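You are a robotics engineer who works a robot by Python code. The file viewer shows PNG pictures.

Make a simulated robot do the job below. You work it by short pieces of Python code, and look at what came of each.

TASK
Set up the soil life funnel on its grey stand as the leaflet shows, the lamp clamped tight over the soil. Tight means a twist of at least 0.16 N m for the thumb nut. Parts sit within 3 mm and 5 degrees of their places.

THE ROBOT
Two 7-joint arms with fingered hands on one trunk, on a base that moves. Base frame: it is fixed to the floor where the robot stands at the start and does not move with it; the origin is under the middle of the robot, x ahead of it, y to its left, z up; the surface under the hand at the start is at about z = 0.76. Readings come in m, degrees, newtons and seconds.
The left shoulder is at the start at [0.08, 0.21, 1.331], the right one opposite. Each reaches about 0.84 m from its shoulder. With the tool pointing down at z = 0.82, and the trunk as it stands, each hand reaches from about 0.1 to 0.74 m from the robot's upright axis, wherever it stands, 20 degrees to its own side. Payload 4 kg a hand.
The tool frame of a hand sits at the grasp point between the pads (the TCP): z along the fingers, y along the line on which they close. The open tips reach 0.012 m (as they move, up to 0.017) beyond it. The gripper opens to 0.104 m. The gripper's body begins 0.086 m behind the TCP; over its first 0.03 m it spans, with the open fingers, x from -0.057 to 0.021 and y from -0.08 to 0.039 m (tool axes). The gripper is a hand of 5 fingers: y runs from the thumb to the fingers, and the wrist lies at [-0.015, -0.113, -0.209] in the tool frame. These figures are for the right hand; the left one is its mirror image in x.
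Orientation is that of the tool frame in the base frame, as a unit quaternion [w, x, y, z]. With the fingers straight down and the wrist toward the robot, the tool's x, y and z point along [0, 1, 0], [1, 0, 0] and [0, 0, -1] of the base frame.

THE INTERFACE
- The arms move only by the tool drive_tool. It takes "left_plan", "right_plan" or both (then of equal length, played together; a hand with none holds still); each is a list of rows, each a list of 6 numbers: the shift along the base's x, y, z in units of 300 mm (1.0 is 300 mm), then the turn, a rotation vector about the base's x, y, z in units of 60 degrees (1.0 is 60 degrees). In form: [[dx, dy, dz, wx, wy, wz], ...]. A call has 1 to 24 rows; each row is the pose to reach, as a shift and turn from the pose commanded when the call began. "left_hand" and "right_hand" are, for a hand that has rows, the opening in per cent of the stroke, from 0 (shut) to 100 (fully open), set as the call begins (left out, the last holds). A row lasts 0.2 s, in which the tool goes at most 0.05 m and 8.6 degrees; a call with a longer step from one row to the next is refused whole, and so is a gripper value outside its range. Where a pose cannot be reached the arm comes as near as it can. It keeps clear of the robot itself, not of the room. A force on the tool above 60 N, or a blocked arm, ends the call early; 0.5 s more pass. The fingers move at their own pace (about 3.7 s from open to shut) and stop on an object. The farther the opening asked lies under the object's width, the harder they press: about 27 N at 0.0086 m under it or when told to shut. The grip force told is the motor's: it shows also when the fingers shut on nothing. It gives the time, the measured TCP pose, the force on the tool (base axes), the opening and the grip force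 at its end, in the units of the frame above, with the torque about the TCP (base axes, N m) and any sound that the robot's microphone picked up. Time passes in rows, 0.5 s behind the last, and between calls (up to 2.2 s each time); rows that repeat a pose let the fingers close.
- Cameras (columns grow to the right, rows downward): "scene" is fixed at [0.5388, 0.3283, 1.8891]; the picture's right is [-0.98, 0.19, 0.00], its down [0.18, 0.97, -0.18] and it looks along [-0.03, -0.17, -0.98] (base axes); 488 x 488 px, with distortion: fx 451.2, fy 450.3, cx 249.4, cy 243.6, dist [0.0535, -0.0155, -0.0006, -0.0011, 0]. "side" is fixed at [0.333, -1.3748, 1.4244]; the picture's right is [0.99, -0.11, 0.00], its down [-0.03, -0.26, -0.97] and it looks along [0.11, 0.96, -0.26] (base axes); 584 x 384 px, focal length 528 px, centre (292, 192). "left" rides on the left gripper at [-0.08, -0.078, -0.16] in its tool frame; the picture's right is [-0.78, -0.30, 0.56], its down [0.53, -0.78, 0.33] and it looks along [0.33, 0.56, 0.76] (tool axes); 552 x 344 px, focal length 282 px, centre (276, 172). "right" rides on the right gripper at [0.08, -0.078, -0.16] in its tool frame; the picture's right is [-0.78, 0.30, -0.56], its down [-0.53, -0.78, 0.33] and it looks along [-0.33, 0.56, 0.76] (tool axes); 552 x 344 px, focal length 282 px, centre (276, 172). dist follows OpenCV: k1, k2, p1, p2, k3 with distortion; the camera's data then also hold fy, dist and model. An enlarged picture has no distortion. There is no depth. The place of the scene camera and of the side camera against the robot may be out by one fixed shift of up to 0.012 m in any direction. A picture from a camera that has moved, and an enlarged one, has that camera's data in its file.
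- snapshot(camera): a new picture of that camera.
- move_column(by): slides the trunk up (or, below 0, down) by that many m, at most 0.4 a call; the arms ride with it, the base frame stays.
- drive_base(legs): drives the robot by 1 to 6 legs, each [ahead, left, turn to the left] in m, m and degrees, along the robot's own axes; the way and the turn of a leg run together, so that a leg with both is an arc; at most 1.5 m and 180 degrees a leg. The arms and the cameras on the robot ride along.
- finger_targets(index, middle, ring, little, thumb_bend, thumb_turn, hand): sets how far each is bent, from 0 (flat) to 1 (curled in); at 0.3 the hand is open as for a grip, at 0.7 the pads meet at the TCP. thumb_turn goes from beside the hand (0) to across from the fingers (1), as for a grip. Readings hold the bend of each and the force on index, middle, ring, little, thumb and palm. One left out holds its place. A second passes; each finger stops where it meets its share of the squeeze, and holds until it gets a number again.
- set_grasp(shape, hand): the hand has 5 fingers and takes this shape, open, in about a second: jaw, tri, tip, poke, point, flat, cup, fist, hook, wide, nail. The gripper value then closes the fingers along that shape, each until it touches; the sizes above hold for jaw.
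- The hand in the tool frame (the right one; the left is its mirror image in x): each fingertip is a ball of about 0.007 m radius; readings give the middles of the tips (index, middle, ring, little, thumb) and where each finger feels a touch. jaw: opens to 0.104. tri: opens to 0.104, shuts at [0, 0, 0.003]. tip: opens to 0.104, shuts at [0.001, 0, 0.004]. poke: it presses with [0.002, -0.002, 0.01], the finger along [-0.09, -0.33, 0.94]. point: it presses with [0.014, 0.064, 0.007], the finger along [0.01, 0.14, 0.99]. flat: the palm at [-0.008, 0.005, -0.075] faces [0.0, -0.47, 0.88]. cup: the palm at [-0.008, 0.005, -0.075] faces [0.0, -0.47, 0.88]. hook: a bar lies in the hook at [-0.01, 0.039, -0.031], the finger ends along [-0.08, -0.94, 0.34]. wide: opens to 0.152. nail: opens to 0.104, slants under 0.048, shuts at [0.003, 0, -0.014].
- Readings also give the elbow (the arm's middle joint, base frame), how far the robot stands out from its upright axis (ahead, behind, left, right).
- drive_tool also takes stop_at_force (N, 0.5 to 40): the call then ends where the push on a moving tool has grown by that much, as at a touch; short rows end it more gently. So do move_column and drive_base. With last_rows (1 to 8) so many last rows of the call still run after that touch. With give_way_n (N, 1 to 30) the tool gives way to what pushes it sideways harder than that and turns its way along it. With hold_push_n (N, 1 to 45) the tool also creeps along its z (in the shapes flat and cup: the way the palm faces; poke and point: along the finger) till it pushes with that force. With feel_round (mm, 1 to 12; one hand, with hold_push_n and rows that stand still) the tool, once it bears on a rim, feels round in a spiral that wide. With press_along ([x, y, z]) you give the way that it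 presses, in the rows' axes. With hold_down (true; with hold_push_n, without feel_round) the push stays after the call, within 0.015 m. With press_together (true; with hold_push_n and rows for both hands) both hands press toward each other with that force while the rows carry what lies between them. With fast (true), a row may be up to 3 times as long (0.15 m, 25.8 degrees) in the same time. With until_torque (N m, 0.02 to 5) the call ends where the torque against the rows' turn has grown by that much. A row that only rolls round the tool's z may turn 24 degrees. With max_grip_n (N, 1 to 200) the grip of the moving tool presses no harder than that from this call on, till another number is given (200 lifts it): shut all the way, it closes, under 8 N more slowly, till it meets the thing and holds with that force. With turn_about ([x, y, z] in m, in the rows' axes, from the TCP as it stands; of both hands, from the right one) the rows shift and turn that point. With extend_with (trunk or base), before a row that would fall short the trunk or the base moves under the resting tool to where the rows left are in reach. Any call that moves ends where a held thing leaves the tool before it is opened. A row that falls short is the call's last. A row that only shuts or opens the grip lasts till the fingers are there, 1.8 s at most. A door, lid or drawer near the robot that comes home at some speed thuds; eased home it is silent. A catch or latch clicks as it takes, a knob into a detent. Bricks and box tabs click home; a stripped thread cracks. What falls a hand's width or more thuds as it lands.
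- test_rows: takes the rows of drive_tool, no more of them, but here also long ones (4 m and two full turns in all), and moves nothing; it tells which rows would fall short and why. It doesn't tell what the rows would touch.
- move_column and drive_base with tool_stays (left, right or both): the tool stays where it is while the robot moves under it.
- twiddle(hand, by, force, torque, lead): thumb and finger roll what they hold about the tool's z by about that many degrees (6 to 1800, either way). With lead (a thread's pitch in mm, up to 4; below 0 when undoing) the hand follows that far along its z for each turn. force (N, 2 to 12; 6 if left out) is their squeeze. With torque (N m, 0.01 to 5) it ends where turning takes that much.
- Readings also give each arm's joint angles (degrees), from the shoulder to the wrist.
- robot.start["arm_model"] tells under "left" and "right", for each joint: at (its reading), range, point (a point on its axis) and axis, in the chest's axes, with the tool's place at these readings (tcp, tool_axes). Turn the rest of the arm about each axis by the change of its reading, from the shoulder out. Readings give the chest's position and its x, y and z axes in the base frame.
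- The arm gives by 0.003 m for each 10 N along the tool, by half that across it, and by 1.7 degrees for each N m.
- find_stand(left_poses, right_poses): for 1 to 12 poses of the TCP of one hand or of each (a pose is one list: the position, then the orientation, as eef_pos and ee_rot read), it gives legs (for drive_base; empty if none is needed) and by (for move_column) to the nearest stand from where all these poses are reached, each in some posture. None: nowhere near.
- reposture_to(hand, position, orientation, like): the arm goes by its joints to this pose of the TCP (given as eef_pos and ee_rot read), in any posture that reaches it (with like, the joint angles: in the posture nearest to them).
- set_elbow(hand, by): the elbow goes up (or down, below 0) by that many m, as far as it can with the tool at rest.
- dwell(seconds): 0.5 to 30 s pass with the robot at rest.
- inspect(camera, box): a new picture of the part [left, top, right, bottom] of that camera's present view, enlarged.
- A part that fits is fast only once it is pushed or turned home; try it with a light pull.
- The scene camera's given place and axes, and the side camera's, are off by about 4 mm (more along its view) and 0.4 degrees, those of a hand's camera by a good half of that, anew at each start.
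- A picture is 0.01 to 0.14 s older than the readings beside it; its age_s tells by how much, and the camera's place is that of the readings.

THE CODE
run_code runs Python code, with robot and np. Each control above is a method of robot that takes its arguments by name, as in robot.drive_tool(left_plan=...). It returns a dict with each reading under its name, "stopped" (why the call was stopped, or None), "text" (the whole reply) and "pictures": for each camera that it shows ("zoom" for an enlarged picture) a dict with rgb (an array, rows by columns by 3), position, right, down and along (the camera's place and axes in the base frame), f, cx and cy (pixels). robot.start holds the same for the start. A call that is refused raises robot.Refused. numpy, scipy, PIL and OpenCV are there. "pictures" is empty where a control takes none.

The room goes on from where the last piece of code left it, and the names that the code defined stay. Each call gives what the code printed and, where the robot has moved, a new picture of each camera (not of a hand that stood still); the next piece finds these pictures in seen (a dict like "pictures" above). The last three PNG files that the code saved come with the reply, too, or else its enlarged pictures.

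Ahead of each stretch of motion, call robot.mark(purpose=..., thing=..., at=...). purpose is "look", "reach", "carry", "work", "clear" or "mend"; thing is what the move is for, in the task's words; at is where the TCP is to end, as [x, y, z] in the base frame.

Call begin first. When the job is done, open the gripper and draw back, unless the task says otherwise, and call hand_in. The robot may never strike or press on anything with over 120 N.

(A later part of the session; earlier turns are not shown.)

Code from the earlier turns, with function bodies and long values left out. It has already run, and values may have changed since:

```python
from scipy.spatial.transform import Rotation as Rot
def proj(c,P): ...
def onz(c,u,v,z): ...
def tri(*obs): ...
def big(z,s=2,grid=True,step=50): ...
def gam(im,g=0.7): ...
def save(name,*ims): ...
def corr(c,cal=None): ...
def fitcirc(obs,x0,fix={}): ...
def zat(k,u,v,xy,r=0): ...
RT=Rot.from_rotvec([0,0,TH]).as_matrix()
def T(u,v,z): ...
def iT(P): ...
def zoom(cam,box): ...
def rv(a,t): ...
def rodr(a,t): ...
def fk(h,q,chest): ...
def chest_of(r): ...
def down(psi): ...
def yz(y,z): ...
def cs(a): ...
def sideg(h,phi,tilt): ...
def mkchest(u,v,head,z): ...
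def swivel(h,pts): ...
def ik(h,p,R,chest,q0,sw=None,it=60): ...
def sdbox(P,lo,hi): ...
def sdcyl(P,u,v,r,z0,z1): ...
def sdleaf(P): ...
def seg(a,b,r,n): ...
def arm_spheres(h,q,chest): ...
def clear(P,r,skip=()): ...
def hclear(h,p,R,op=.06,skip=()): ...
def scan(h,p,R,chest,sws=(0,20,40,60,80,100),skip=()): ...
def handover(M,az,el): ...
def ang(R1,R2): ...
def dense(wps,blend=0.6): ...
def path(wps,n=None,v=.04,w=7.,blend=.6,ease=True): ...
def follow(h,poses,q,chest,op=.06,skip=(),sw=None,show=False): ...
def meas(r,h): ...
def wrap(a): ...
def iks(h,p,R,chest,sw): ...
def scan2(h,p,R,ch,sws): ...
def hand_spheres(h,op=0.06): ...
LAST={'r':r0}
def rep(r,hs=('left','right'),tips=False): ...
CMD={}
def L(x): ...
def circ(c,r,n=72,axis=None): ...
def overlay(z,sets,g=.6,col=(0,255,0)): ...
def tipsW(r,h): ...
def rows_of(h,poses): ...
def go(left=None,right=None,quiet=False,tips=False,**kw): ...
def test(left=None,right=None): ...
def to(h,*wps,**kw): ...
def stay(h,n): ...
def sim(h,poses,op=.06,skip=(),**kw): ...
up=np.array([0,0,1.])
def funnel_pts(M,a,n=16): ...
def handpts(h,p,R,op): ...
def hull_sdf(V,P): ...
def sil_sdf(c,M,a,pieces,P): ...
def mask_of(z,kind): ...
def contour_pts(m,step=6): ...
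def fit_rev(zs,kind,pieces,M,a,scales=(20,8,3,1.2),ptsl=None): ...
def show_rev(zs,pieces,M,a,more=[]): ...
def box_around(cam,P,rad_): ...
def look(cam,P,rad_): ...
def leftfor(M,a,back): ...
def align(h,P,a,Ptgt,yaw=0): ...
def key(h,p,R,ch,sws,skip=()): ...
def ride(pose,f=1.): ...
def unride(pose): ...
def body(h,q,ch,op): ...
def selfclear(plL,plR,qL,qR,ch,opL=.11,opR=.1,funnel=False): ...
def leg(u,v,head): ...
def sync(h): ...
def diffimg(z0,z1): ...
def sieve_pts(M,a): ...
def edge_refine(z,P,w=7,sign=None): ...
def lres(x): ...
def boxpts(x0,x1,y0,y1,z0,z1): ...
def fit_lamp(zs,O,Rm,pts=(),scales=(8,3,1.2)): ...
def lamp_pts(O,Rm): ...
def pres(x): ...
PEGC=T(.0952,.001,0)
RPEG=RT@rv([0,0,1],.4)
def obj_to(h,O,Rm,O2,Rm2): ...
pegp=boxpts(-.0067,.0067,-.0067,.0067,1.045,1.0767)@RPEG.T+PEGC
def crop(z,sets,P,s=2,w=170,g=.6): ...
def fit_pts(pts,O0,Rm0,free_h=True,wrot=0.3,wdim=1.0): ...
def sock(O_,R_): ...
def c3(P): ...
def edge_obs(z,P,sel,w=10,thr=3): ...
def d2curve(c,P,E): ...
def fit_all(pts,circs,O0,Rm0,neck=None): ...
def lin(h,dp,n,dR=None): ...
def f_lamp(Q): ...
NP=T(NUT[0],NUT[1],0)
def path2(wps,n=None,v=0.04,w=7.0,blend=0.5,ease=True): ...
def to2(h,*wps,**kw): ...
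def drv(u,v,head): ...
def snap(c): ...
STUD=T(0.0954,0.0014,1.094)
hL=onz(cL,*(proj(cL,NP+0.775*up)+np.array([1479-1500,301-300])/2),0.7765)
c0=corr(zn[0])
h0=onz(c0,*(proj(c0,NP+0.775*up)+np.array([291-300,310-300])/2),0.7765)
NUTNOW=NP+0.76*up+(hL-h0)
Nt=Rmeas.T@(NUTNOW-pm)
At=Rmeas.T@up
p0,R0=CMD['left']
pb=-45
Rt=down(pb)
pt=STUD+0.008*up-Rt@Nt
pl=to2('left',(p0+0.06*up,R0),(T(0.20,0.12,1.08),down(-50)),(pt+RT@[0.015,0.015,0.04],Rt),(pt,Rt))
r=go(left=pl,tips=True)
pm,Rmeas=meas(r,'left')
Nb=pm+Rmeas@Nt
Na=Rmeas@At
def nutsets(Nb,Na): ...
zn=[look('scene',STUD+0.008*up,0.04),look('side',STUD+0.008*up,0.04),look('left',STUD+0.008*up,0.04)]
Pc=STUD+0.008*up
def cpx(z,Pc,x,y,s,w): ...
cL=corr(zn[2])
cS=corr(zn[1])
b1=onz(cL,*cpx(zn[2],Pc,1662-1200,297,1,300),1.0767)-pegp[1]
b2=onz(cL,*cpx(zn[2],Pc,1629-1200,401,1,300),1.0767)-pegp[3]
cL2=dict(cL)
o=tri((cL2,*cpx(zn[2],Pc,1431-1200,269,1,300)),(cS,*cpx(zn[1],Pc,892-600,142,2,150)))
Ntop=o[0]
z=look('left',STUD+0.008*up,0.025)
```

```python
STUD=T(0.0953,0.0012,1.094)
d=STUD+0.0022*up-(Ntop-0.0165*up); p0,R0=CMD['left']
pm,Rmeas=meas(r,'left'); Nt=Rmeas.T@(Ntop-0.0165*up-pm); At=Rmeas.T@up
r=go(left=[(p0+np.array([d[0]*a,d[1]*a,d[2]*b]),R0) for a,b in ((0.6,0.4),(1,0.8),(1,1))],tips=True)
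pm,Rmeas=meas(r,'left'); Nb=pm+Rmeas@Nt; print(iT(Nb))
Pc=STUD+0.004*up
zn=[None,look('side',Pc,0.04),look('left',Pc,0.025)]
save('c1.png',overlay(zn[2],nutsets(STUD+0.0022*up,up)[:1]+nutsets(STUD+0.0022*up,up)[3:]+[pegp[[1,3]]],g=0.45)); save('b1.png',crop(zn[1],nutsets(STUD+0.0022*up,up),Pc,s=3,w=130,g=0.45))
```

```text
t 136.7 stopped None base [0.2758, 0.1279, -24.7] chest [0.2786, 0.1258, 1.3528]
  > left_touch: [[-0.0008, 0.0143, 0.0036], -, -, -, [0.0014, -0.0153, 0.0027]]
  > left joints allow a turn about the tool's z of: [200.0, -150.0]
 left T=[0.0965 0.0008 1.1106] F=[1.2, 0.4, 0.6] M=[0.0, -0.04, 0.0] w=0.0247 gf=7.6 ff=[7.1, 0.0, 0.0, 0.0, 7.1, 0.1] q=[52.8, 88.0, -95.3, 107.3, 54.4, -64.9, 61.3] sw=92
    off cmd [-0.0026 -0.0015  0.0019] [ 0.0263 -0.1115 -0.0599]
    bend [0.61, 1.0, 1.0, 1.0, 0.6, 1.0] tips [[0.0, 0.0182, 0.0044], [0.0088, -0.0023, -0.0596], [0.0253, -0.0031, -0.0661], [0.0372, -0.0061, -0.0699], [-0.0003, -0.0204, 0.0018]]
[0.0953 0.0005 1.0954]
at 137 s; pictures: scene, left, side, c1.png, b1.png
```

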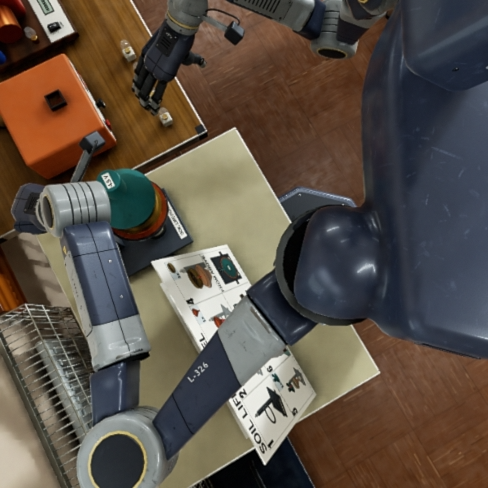

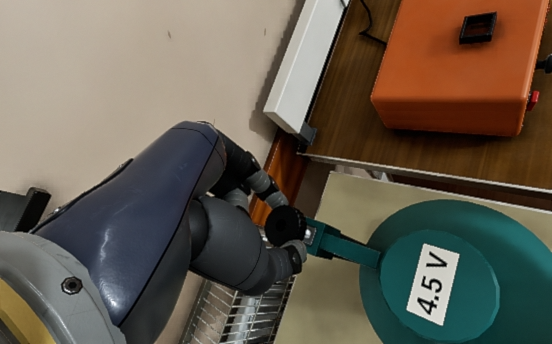

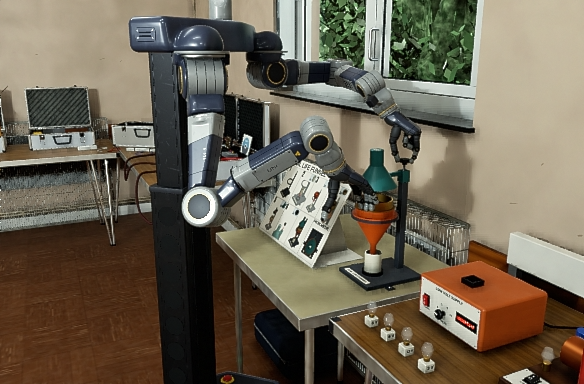

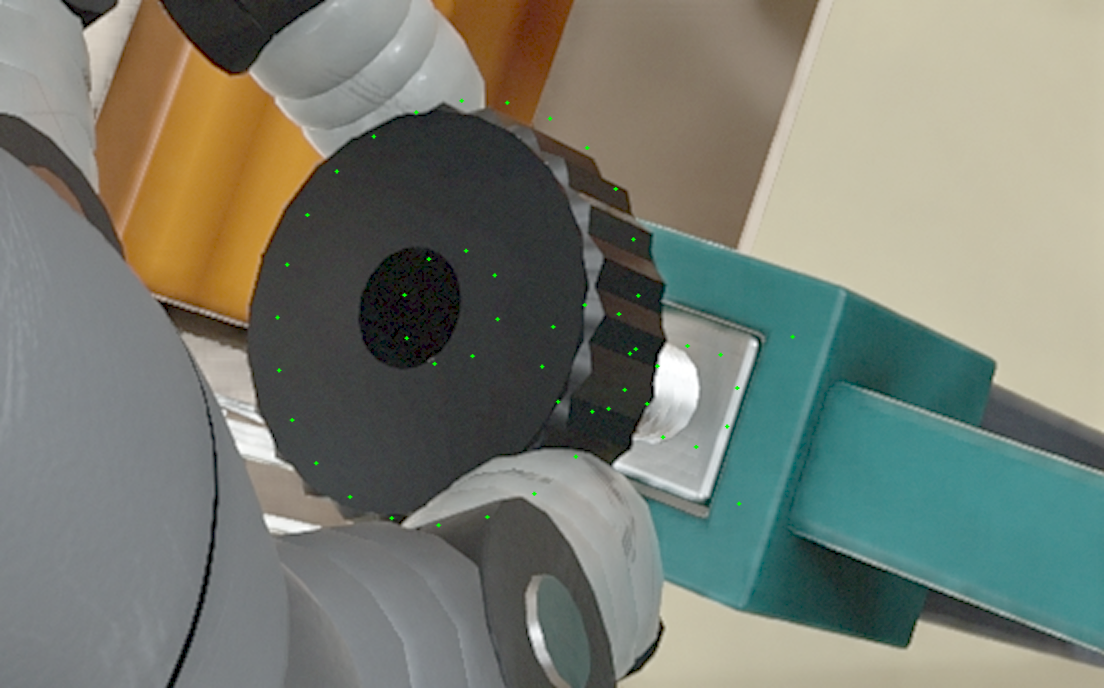

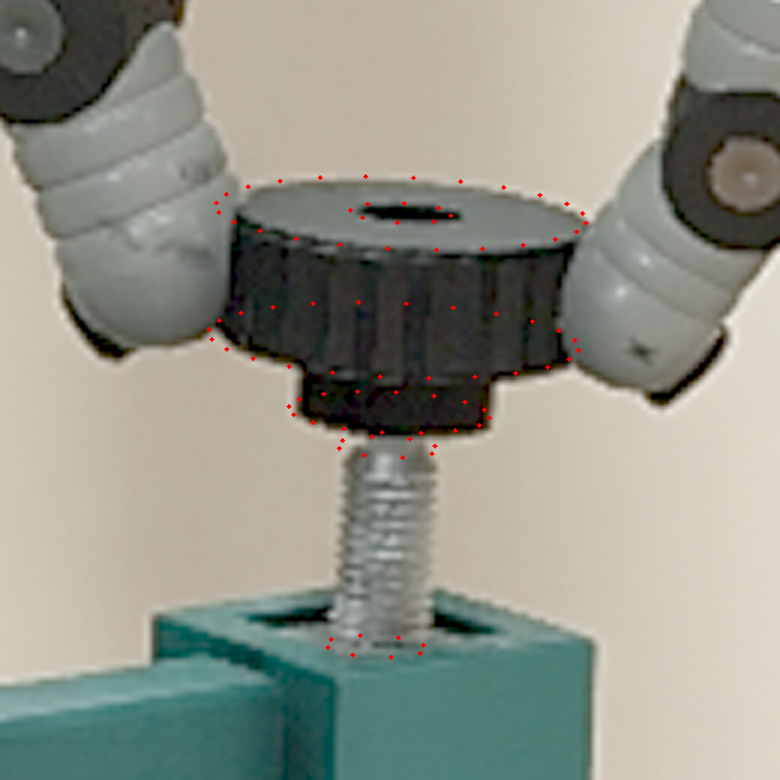

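```python
p0,R0=CMD['left']
pl=[(p0+RT@[-0.0003,0.0002,-0.00125*(i+1)],R0) for i in range(8)]
r=go(left=pl,stop_at_force=2.0,tips=True)
pm,Rmeas=meas(r,'left'); Nb=pm+Rmeas@Nt; print(iT(Nb))
Pc=STUD
zn=[None,look('side',Pc,0.04),look('left',Pc,0.025)]
Nb0=STUD*[1,1,0]+Nb[2]*up
save('c1.png',overlay(zn[2],nutsets(Nb0,up)[:1]+nutsets(Nb0,up)[3:]+[pegp[[1,3]]],g=0.45)); save('b1.png',crop(zn[1],nutsets(Nb0,up),Pc,s=3,w=130,g=0.45))
```

```text
t 138.6 stopped None base [0.2757, 0.1279, -24.7] chest [0.2785, 0.1255, 1.3527]
  > left_touch: [[-0.0007, 0.0134, 0.0044], -, -, -, [0.0008, -0.0149, 0.0028]]
  > left joints allow a turn about the tool's z of: [200.0, -130.0]
 left T=[0.0974 0.0006 1.1019] F=[-0.6, -0.5, 0.3] M=[0.01, 0.01, 0.0] w=0.0247 gf=8.3 ff=[7.1, 0.1, 0.1, 0.0, 7.3, 0.0] q=[52.8, 86.6, -96.5, 107.2, 52.5, -64.2, 61.8] sw=91
    off cmd [-0.0014 -0.0019  0.0032] [ 0.0263 -0.1115 -0.0599]
    bend [0.61, 1.0, 1.0, 1.0, 0.6, 1.0] tips [[0.0, 0.0182, 0.0044], [0.0088, -0.0023, -0.0596], [0.0253, -0.0031, -0.0661], [0.0372, -0.0061, -0.0699], [-0.0003, -0.0204, 0.0018]]
[0.0962 0.0003 1.0867]
at 139 s; pictures: scene, left, side, c1.png, b1.png
```

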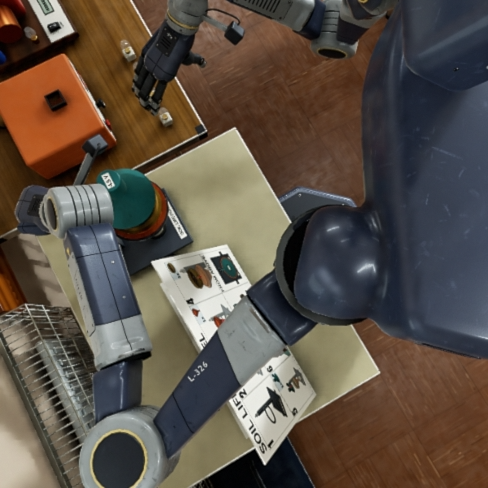

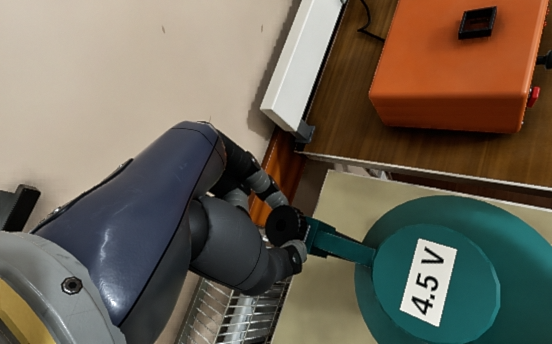

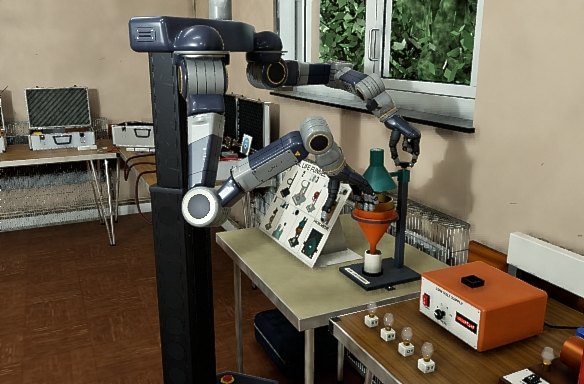

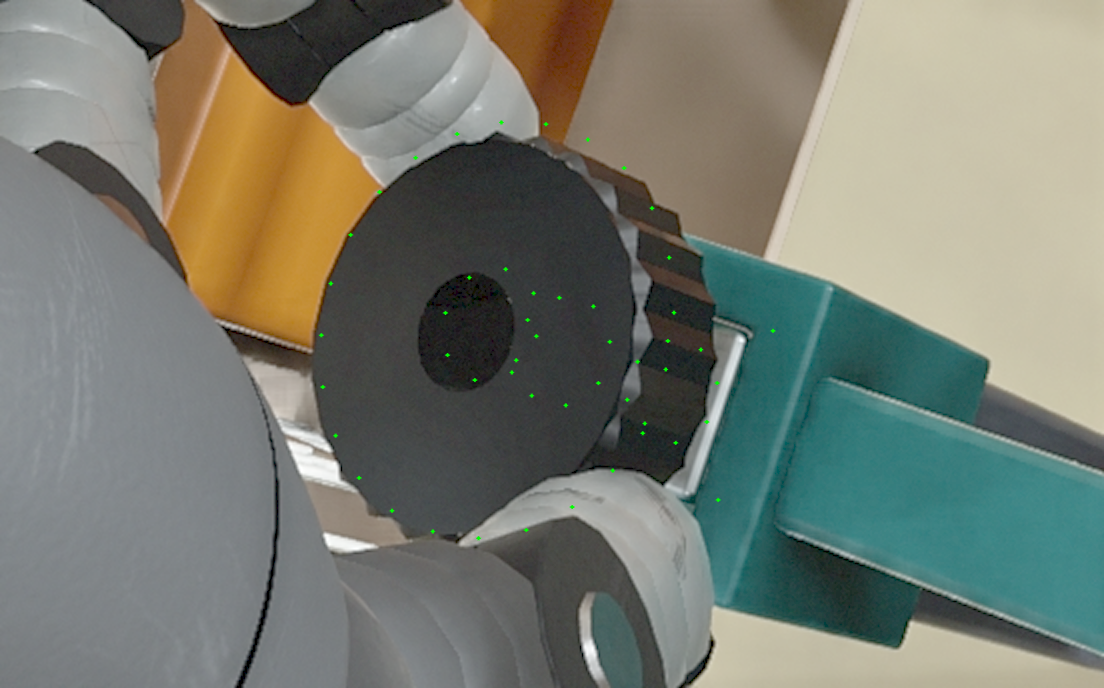

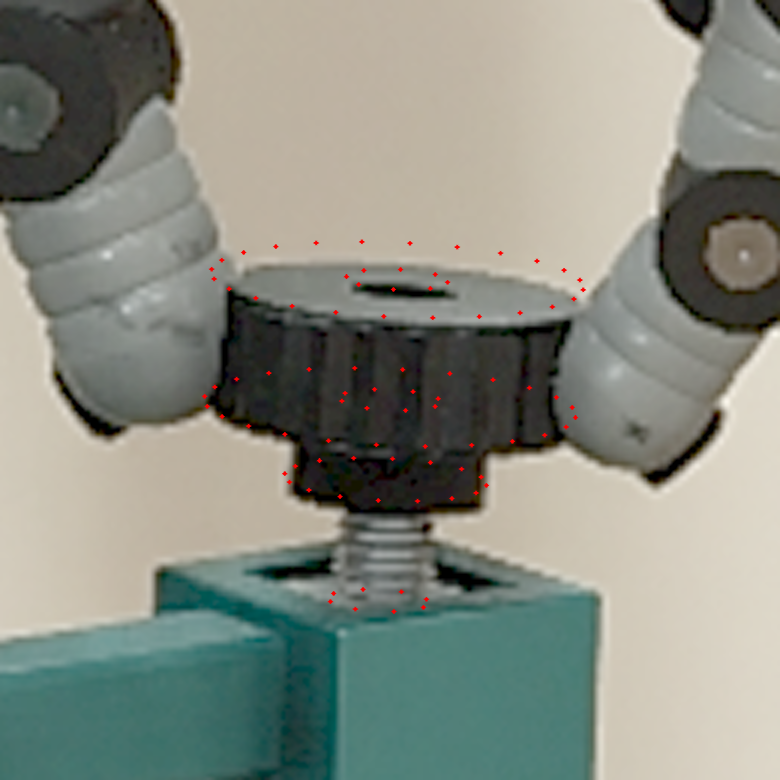

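```python
r=go(left=lin('left',-0.0072*up,6),stop_at_force=2.0,tips=True)
pm,Rmeas=meas(r,'left'); Nb=pm+Rmeas@Nt; print(iT(Nb))
Pc=STUD-0.004*up
zn=[None,look('side',Pc,0.04),look('left',Pc,0.025)]
Nb0=STUD*[1,1,0]+Nb[2]*up
save('c1.png',gam(big(zn[2]),0.45)); save('b1.png',crop(zn[1],nutsets(Nb0,up),Pc,s=3,w=130,g=0.45))
```

```text
t 139.6 stopped stopped in row 3 (left hand): the force on the tool changed by as much as was asked; the commanded pose now lies on the row's line, as far along as the tool got base [0.2758, 0.1279, -24.7] chest [0.2786, 0.1255, 1.3527]
  > left_touch: [[-0.0007, 0.0139, 0.0047], -, -, -, [0.0014, -0.0149, 0.0036]]
  > left joints allow a turn about the tool's z of: [200.0, -130.0]
  > stopped in row 3 (left hand): the force on the tool changed by as much as was asked; the commanded pose now lies on the row's line, as far along as the tool got
 left T=[0.0959 0.0009 1.1   ] F=[-0.5, -1.0, -0.9] M=[-0.04, -0.02, 0.01] w=0.0246 gf=7.7 ff=[7.0, 0.0, 0.0, 0.0, 7.2, 0.0] q=[52.8, 86.4, -96.6, 107.2, 52.2, -64.3, 62.0] sw=91
    off cmd [0. 0. 0.] [0. 0. 0.]
    bend [0.61, 1.0, 1.0, 1.0, 0.6, 1.0] tips [[0.0, 0.0182, 0.0044], [0.0088, -0.0023, -0.0596], [0.0253, -0.0031, -0.0661], [0.0372, -0.0061, -0.0699], [0.0008, -0.02, 0.0032]]
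[0.0948 0.0005 1.0848]
at 140 s; pictures: scene, side, c1.png, b1.png
```

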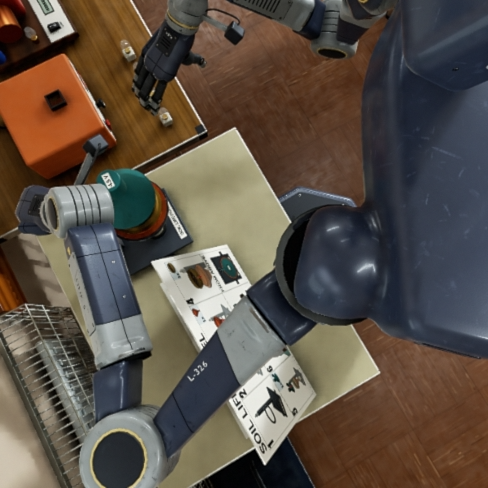

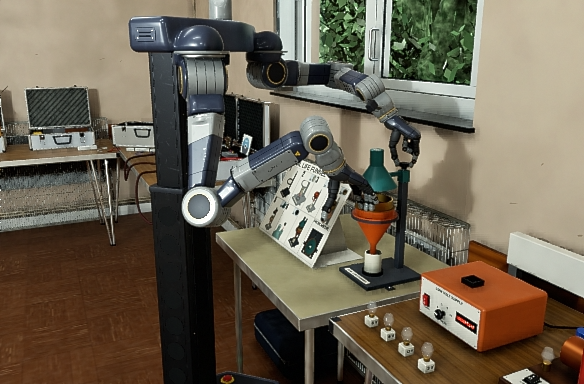

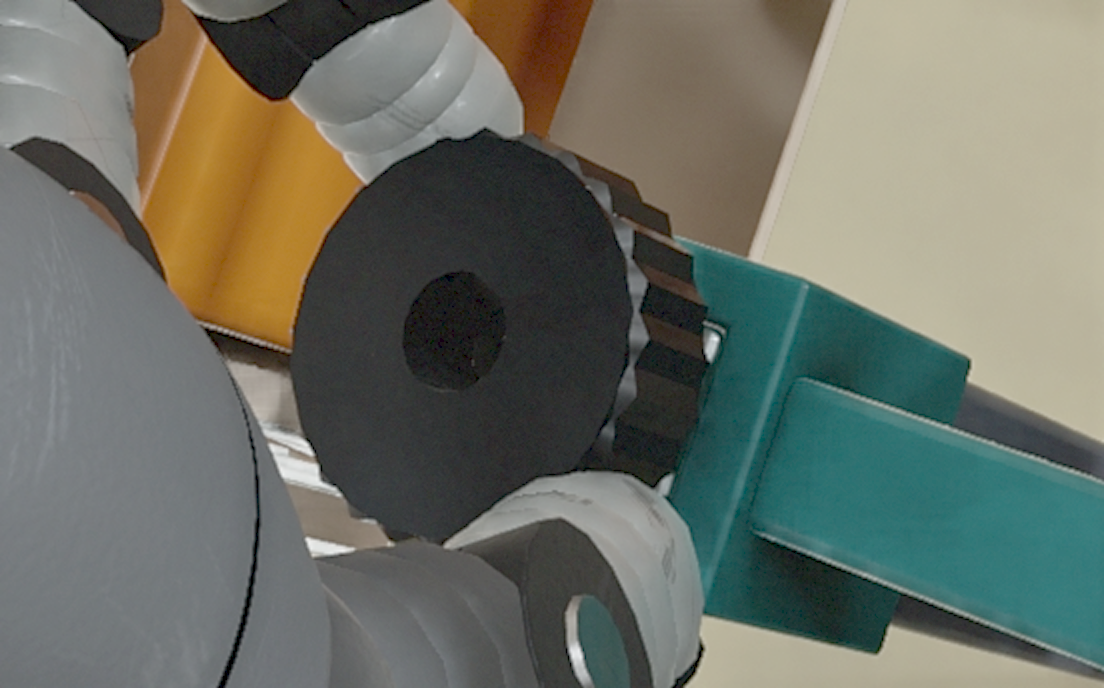

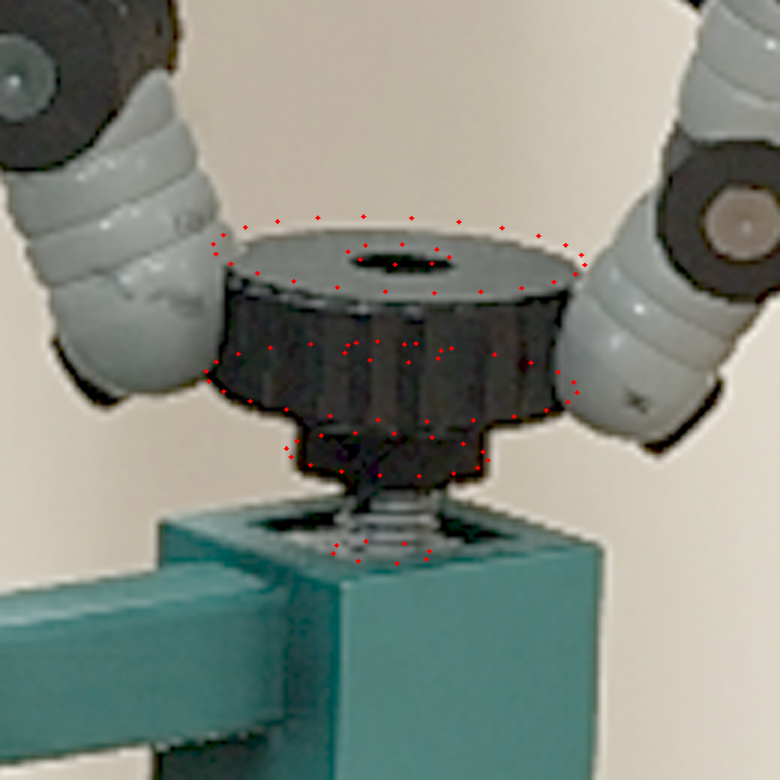

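```python
robot.mark(purpose='work',thing='thumb nut',at=L(pm-0.0057*up))
r=robot.twiddle(hand='left',by=720,force=8,torque=0.22,lead=1.25); LAST['r']=r
CMD['left']=meas(r,'left'); rep(r,('left',),tips=True)
pm,Rmeas=meas(r,'left'); Nb=pm+Rmeas@Nt; print(iT(Nb))
zn=[None,look('side',Pc,0.04),look('left',Pc,0.025)]
save('c1.png',gam(big(zn[2]),0.45)); save('b1.png',crop(zn[1],nutsets(STUD*[1,1,0]+1.078*up,up),Pc,s=3,w=130,g=0.45))
```

```text
t 179.5 stopped None base [0.2758, 0.128, -24.6] chest [0.2785, 0.1257, 1.3528]
  > fingers rolled: 719.0
  > strokes: 20
 left T=[0.0968 0.0021 1.0968] F=[-0.4, -0.1, 0.0] M=[-0.01, 0.02, -0.03] w=0.0317 gf=0.1 ff=[0.0, 0.1, 0.1, 0.0, 0.0, 0.0] q=[52.8, 86.1, -96.8, 107.2, 51.9, -64.1, 62.0] sw=91
    off cmd [0. 0. 0.] [0. 0. 0.]
    bend [0.57, 0.96, 0.97, 0.98, 0.56, 1.0] tips [[-0.0001, 0.0234, 0.0053], [0.0079, -0.0038, -0.0512], [0.0252, -0.0045, -0.0588], [0.0361, -0.0071, -0.0651], [-0.001, -0.025, 0.0033]]
[0.0956 0.0018 1.0816]
at 180 s; pictures: scene, left, side, c1.png, b1.png
```

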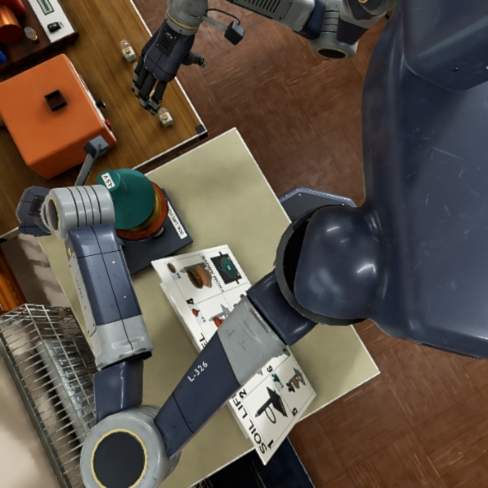

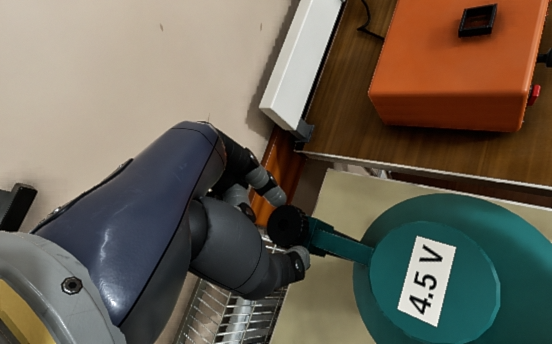

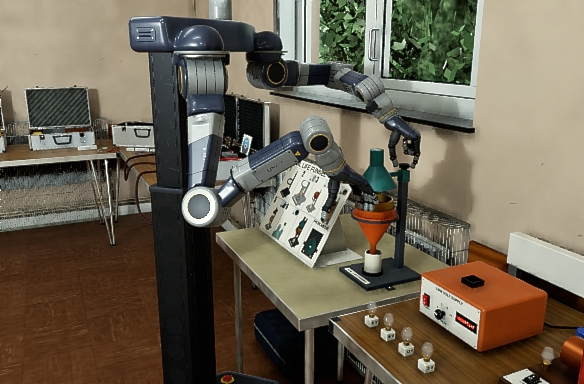

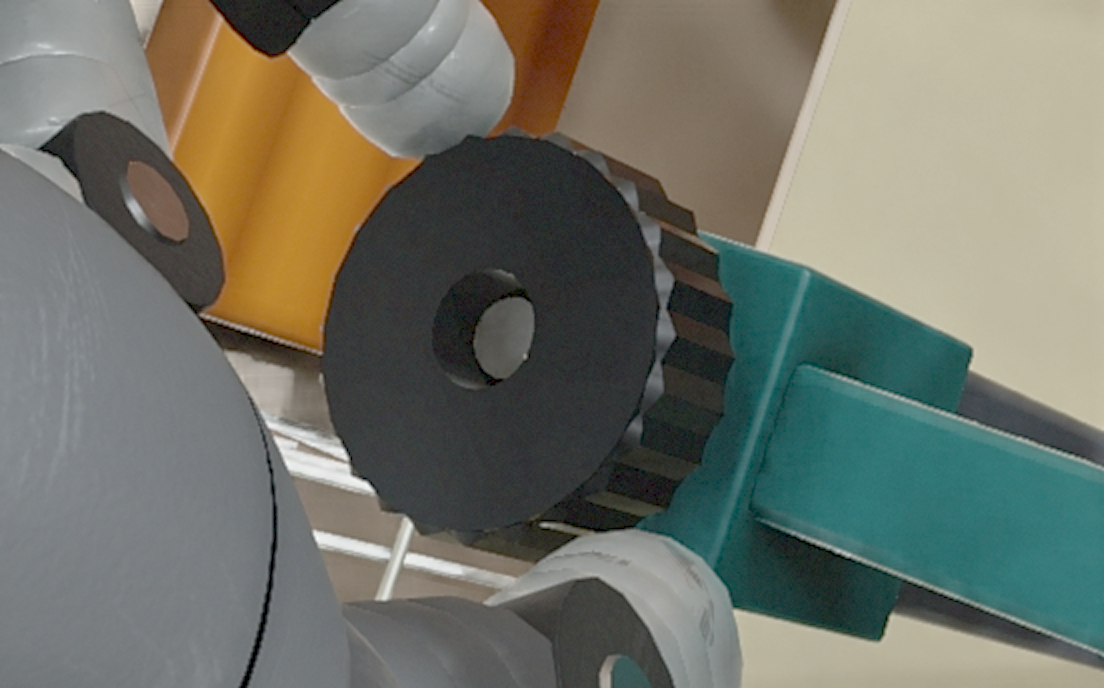

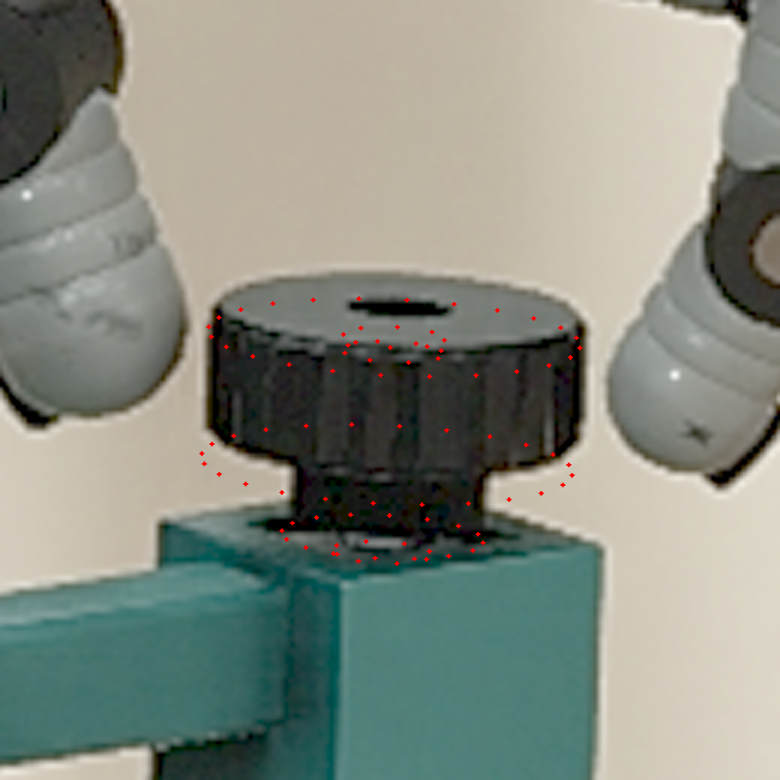

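```python
r=robot.twiddle(hand='left',by=900,force=8,torque=0.22,lead=2.0); LAST['r']=r
CMD['left']=meas(r,'left'); rep(r,('left',),tips=True)
pm,Rmeas=meas(r,'left'); Nb=pm+Rmeas@Nt; print(iT(Nb))
zn=[look('side',T(0.06,0.001,1.075),0.055),look('side',Pc,0.04),look('left',Pc,0.025)]
save('c1.png',gam(big(zn[2]),0.45)); save('b1.png',crop(zn[1],nutsets(STUD*[1,1,0]+1.078*up,up),Pc,s=3,w=130,g=0.45))
save('a1.png',overlay(zn[0],[lamp_pts(PEGC+1.045*up,RPEG)]))
```

```text
t 222.4 stopped the twist at the wrist rose to the torque asked for base [0.2757, 0.1279, -24.7] chest [0.2785, 0.1257, 1.3528]
  > left_mean force: [0.46, 0.61, -0.17]
  > right_mean force: [0.12, 0.18, -0.01]
  > fingers rolled: 436.0
  > strokes: 14
 left T=[0.0978 0.0027 1.0974] F=[0.4, 0.1, -0.8] M=[0.0, 0.03, -0.03] w=0.0347 gf=0.1 ff=[0.0, 0.1, 0.1, 0.1, 0.1, 0.0] q=[53.9, 82.3, -94.1, 106.9, 51.0, -65.9, 57.3] sw=86
    off cmd [0. 0. 0.] [0. 0. 0.]
    bend [0.57, 0.94, 0.97, 0.99, 0.57, 1.0] tips [[0.0, 0.0237, 0.0037], [0.0093, -0.0041, -0.0484], [0.0248, -0.0072, -0.0578], [0.0364, -0.0072, -0.0646], [-0.0007, -0.0245, 0.0029]]
[0.0965 0.0024 1.0822]
at 222 s; pictures: scene, side, c1.png, b1.png, a1.png
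```

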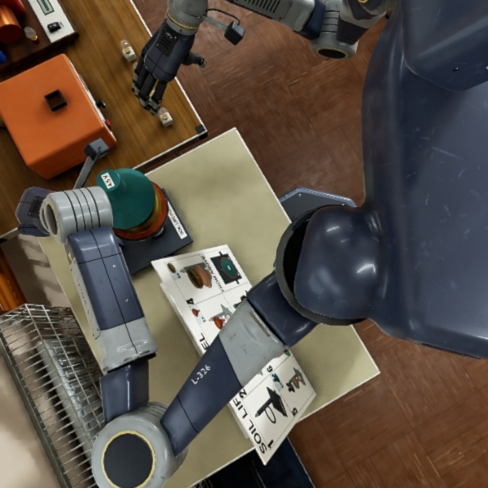

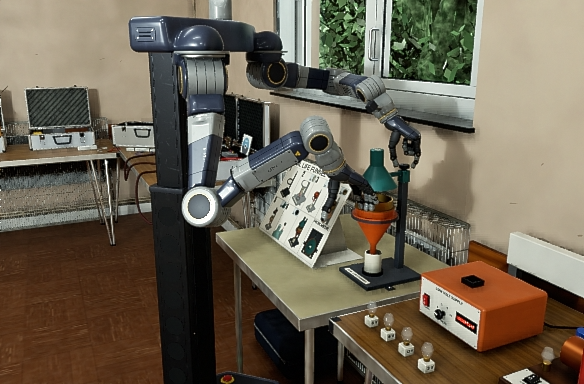

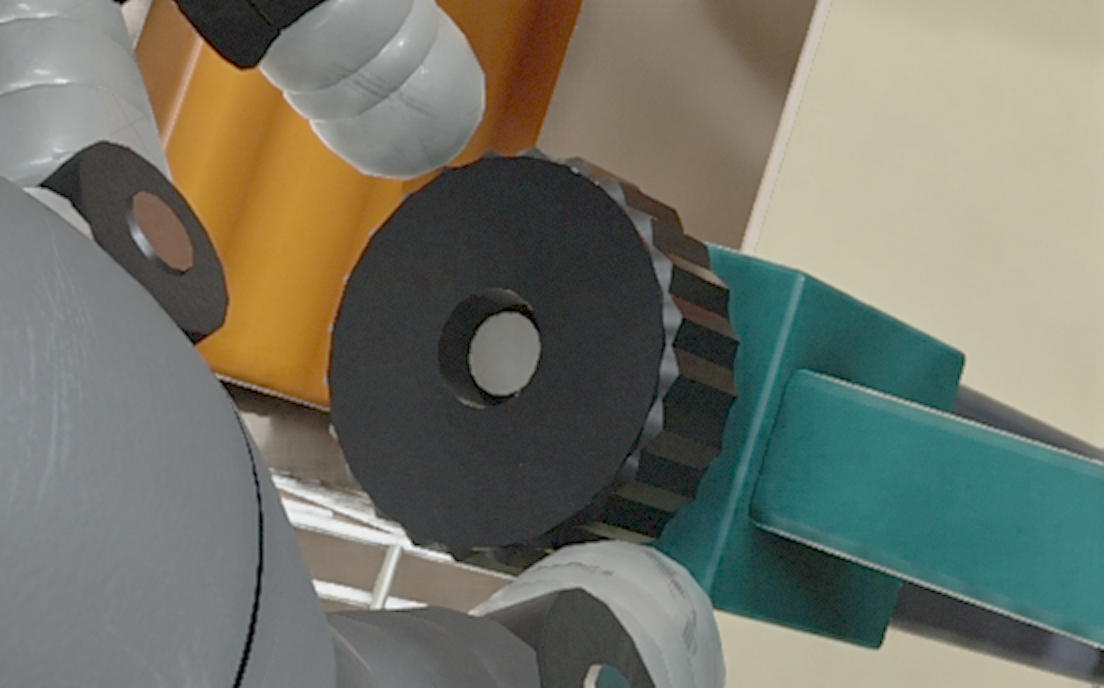

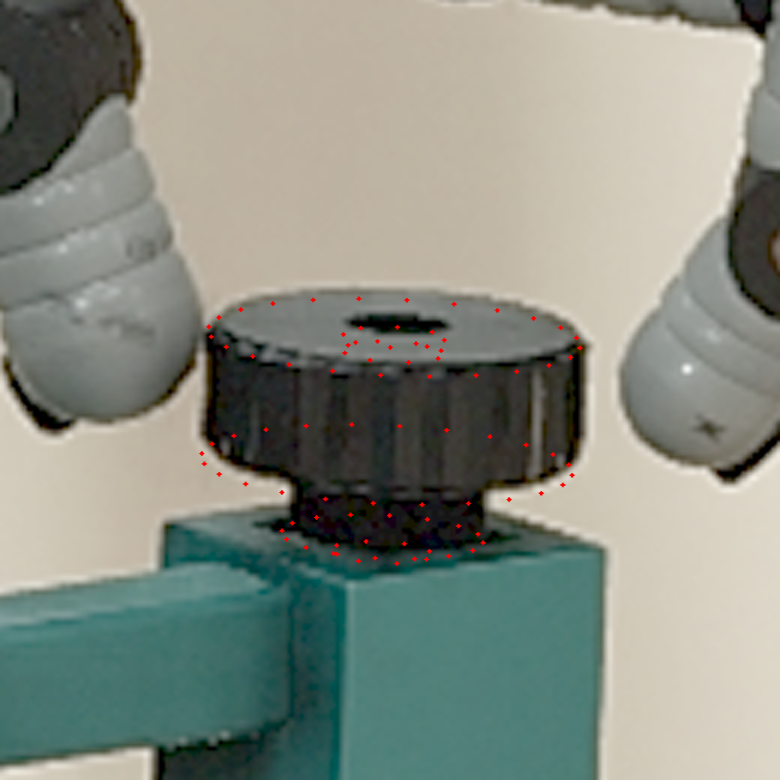

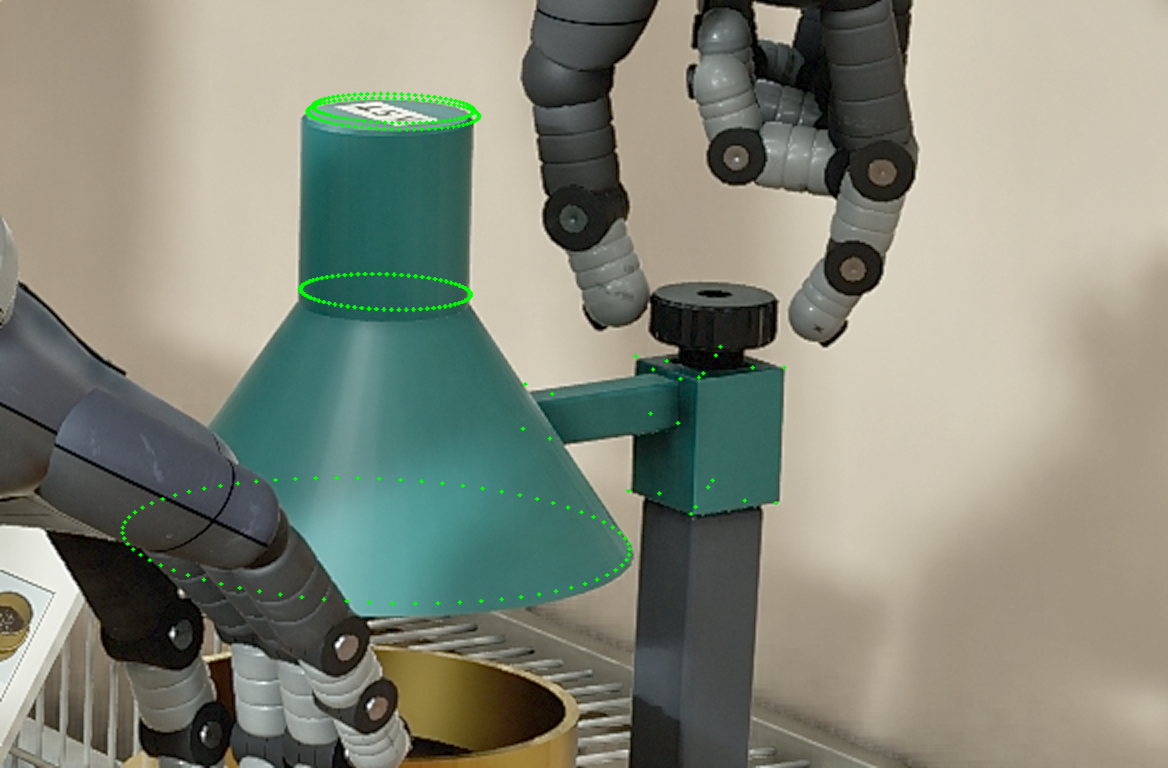

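```python
print(r['text'][:900]); print(r['text'][-400:])
def avg_look(cam,P,rad,n=6):
    zz=[look(cam,P,rad) for _ in range(n)]; z=dict(zz[0]); z['rgb']=np.mean([q['rgb'].astype(float) for q in zz],0).round().astype(np.uint8); return z
za=avg_look('side',Pc,0.04)
Pq=PEGC+1.078*up
save('b1.png',crop(za,[],Pq,s=5,w=90,g=0.4),crop(za,[],PEGC+1.047*up,s=5,w=90,g=0.4))
zb=look('scene',T(0,0,1.09),0.09)
save('a1.png',overlay(zb,[lamp_pts(PEGC+1.045*up,RPEG)]))
```

```text
time: 222.4
left_eef_pos: [0.8243, 0.0818, 1.0974]
left_ee_rot: [-0.001, 0.857, 0.516, -0.002]
left_contact_force: [0.4, 0.1, -0.8]
left_mean force: [0.46, 0.61, -0.17]
left_wrist_torque: [0.0, 0.03, -0.03]
left_gripper_width: 0.0347
left_finger_force: 0.1
left_shape: tip
left_bend: [0.57, 0.94, 0.97, 0.99, 0.57, 1.0]
left_finger forces: [0.0, 0.1, 0.1, 0.1, 0.1, 0.0]
left_fingertips: [[0.0, 0.0237, 0.0037], [0.0093, -0.0041, -0.0484], [0.0248, -0.0072, -0.0578], [0.0364, -0.0072, -0.0646], [-0.0007, -0.0245, 0.0029]]
left_joint angles: [53.9, 82.3, -94.1, 106.9, 51.0, -65.9, 57.3]
left_elbow: [0.6907, 0.4431, 1.3122]
right_eef_pos: [0.5971, -0.1627, 1.0292]
right_ee_rot: [0.002, 0.46, 0.888, 0.002]
right_contact_force: [0.5, 0.0, 0.3]
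right_mean force: [0.12, 0.18, -0.01]
right_wrist_torque: [0.02, 0.02, 0.01]
right_gripper_width: 0.1247
right_finger_force: 0.1
right_shape: wide
right_b
3]
right_elbow: [0.2628, -0.2003, 1.0701]
trunk travel left (down, up): [-0.727, 0.113]
robot x, y, heading: [0.2757, 0.1279, -24.7]
stands out: [0.566, 0.27, 0.529, 0.363]
chest position: [0.2785, 0.1257, 1.3528]
chest axes: [[0.9089, -0.4171, -0.0023], [0.4171, 0.9089, -0.0004], [0.0022, -0.0006, 1.0]]
fingers rolled: 436.0
strokes: 14
stopped: the twist at the wrist rose to the torque asked for
at 222 s; pictures: b1.png, a1.png
```

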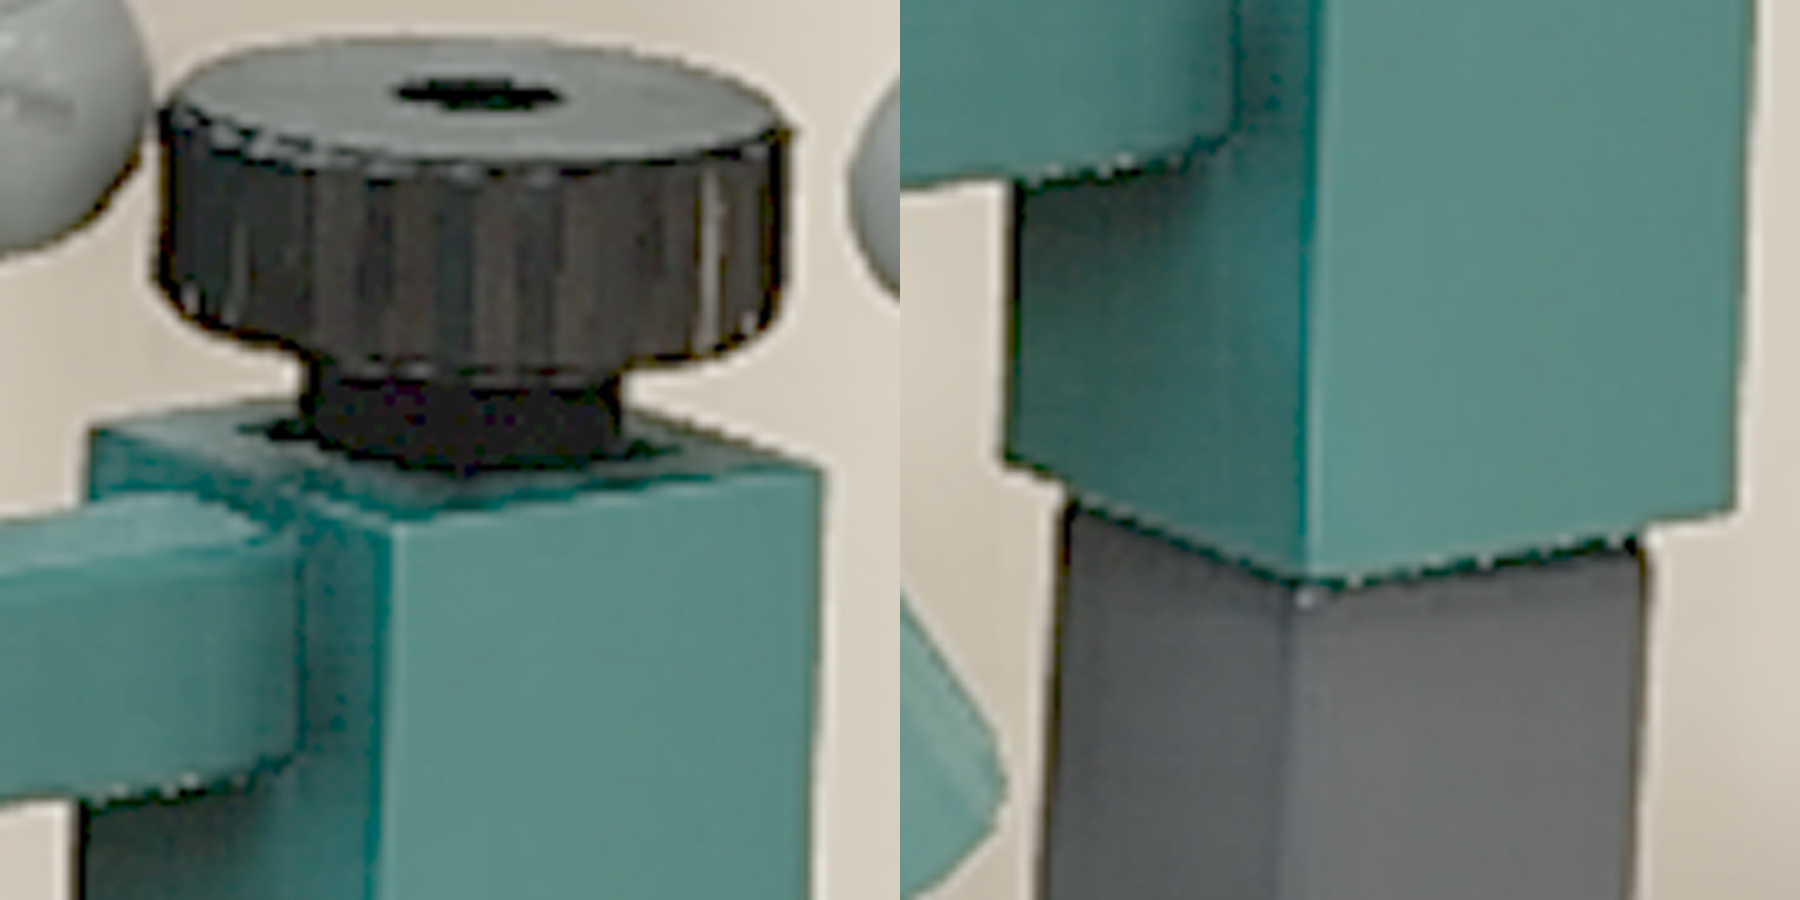

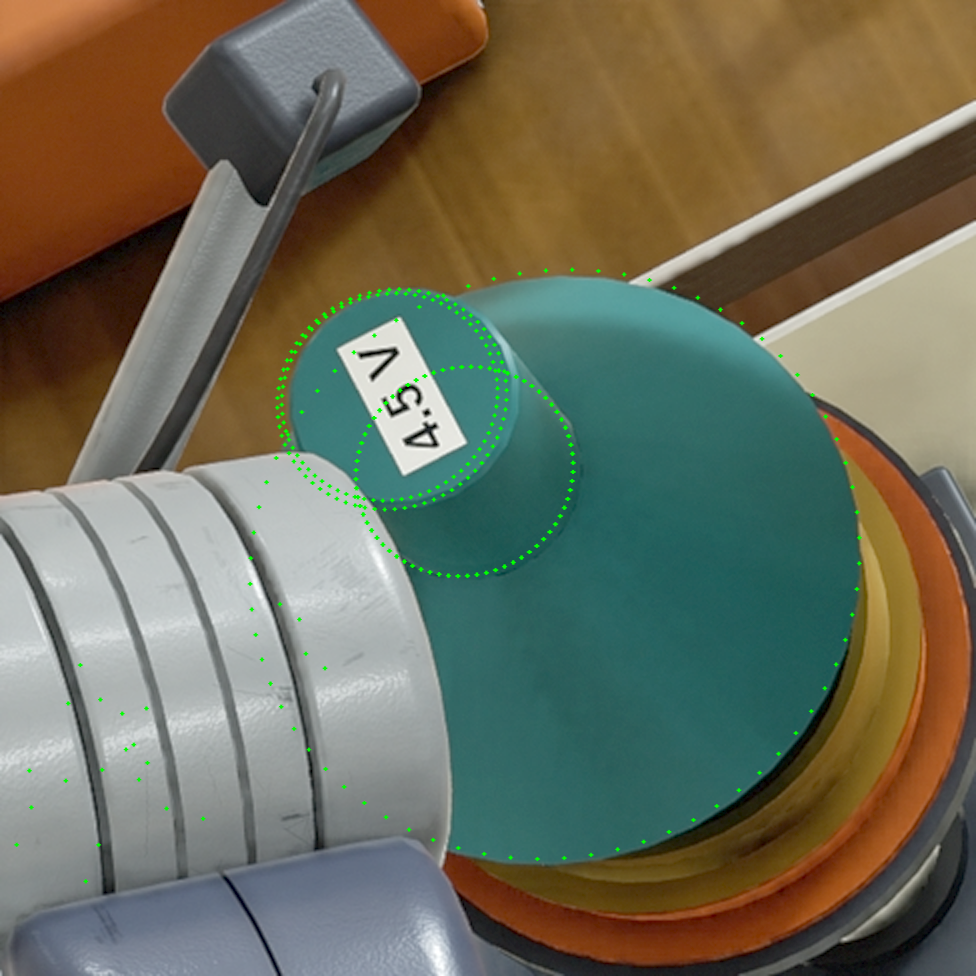

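```python
p0,R0=CMD['left']
r=go(left=[(p0+R0@[-0.001,-0.0013,0.0027],R0)],quiet=True)
r=go(left=stay('left',2),left_hand=0,max_grip_n=22,tips=True)
def mz(n=10):
    M=[]
    for _ in range(n):
        q=robot.snapshot(camera='left')
        if 'left_wrist_torque' not in q: return None
        M.append(q['left_wrist_torque']+q['left_contact_force'])
    return np.mean(M,0).round(3),np.std(M,0).round(3)
print('rest',mz(6))
zA=look('left',Pc,0.025); sA=look('side',Pc,0.04)
r=go(left=lin('left',[0,0,0],16,Rot.from_rotvec([0,0,np.radians(-20)]).as_matrix()),until_torque=0.21,tips=True)
print('turned',np.degrees(Rot.from_matrix(meas(r,'left')[1]@R0.T).as_rotvec()).round(1),'held',mz(6))
zB=look('left',Pc,0.025); sB=look('side',Pc,0.04)
save('c1.png',gam(big(zA),0.45)[:,200:1000],gam(big(zB),0.45)[:,200:1000]); save('b1.png',crop(sA,[],Pc,s=3,w=130,g=0.45),crop(sB,[],Pc,s=3,w=130,g=0.45))
```

```text
t 224.6 stopped None base [0.2757, 0.128, -24.6] chest [0.279, 0.1266, 1.3524]
  > left_mean force: [-0.49, 0.42, 0.02]
  > left_touch: [[-0.0023, 0.0152, 0.0033], -, -, -, [-0.0002, -0.0135, 0.0019]]
  > right_mean force: [-0.14, 0.13, -0.04]
  > left joints allow a turn about the tool's z of: [200.0, -130.0]
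 left T=[0.0969 0.0035 1.0924] F=[-1.8, 1.8, 0.4] M=[0.0, -0.04, 0.1] w=0.0258 gf=21.7 ff=[15.2, 0.1, 0.2, 0.0, 19.4, 0.0] q=[53.7, 81.8, -94.6, 107.0, 50.2, -65.9, 57.9] sw=86
    off cmd [ 0.0007  0.0006 -0.0023] [ 0.0005 -0.0002  0.2553]
    bend [0.61, 0.98, 0.99, 1.0, 0.6, 1.0] tips [[-0.004, 0.0189, 0.004], [0.0095, -0.0042, -0.0539], [0.025, -0.0071, -0.0604], [0.0361, -0.0082, -0.067], [-0.0019, -0.0179, 0.0017]]
rest None
t 228.4 stopped None base [0.2757, 0.128, -24.6] chest [0.2789, 0.1266, 1.3519]
  > left_touch: [[-0.0044, 0.0146, 0.003], -, -, -, [-0.0052, -0.0145, 0.0023]]
  > left joints allow a turn about the tool's z of: [180.0, -150.0]
 left T=[0.0973 0.0035 1.0924] F=[-2.1, 1.9, 0.8] M=[-0.02, -0.01, 0.21] w=0.0253 gf=22.3 ff=[16.1, 0.0, 0.0, 0.0, 20.1, 0.0] q=[58.0, 83.3, -94.9, 103.5, 65.1, -53.4, 29.3] sw=88
    off cmd [ 0.0012  0.0005 -0.0023] [0.0764 0.026  0.5626]
    bend [0.62, 1.0, 1.0, 1.0, 0.61, 0.98] tips [[-0.0042, 0.0176, 0.0038], [0.0088, -0.0017, -0.0586], [0.0254, -0.0036, -0.0661], [0.0369, -0.0056, -0.0703], [-0.0072, -0.0178, 0.0022]]
turned [  0.1   0.1 -19.4] held None
at 228 s; pictures: scene, left, side, c1.png, b1.png
```

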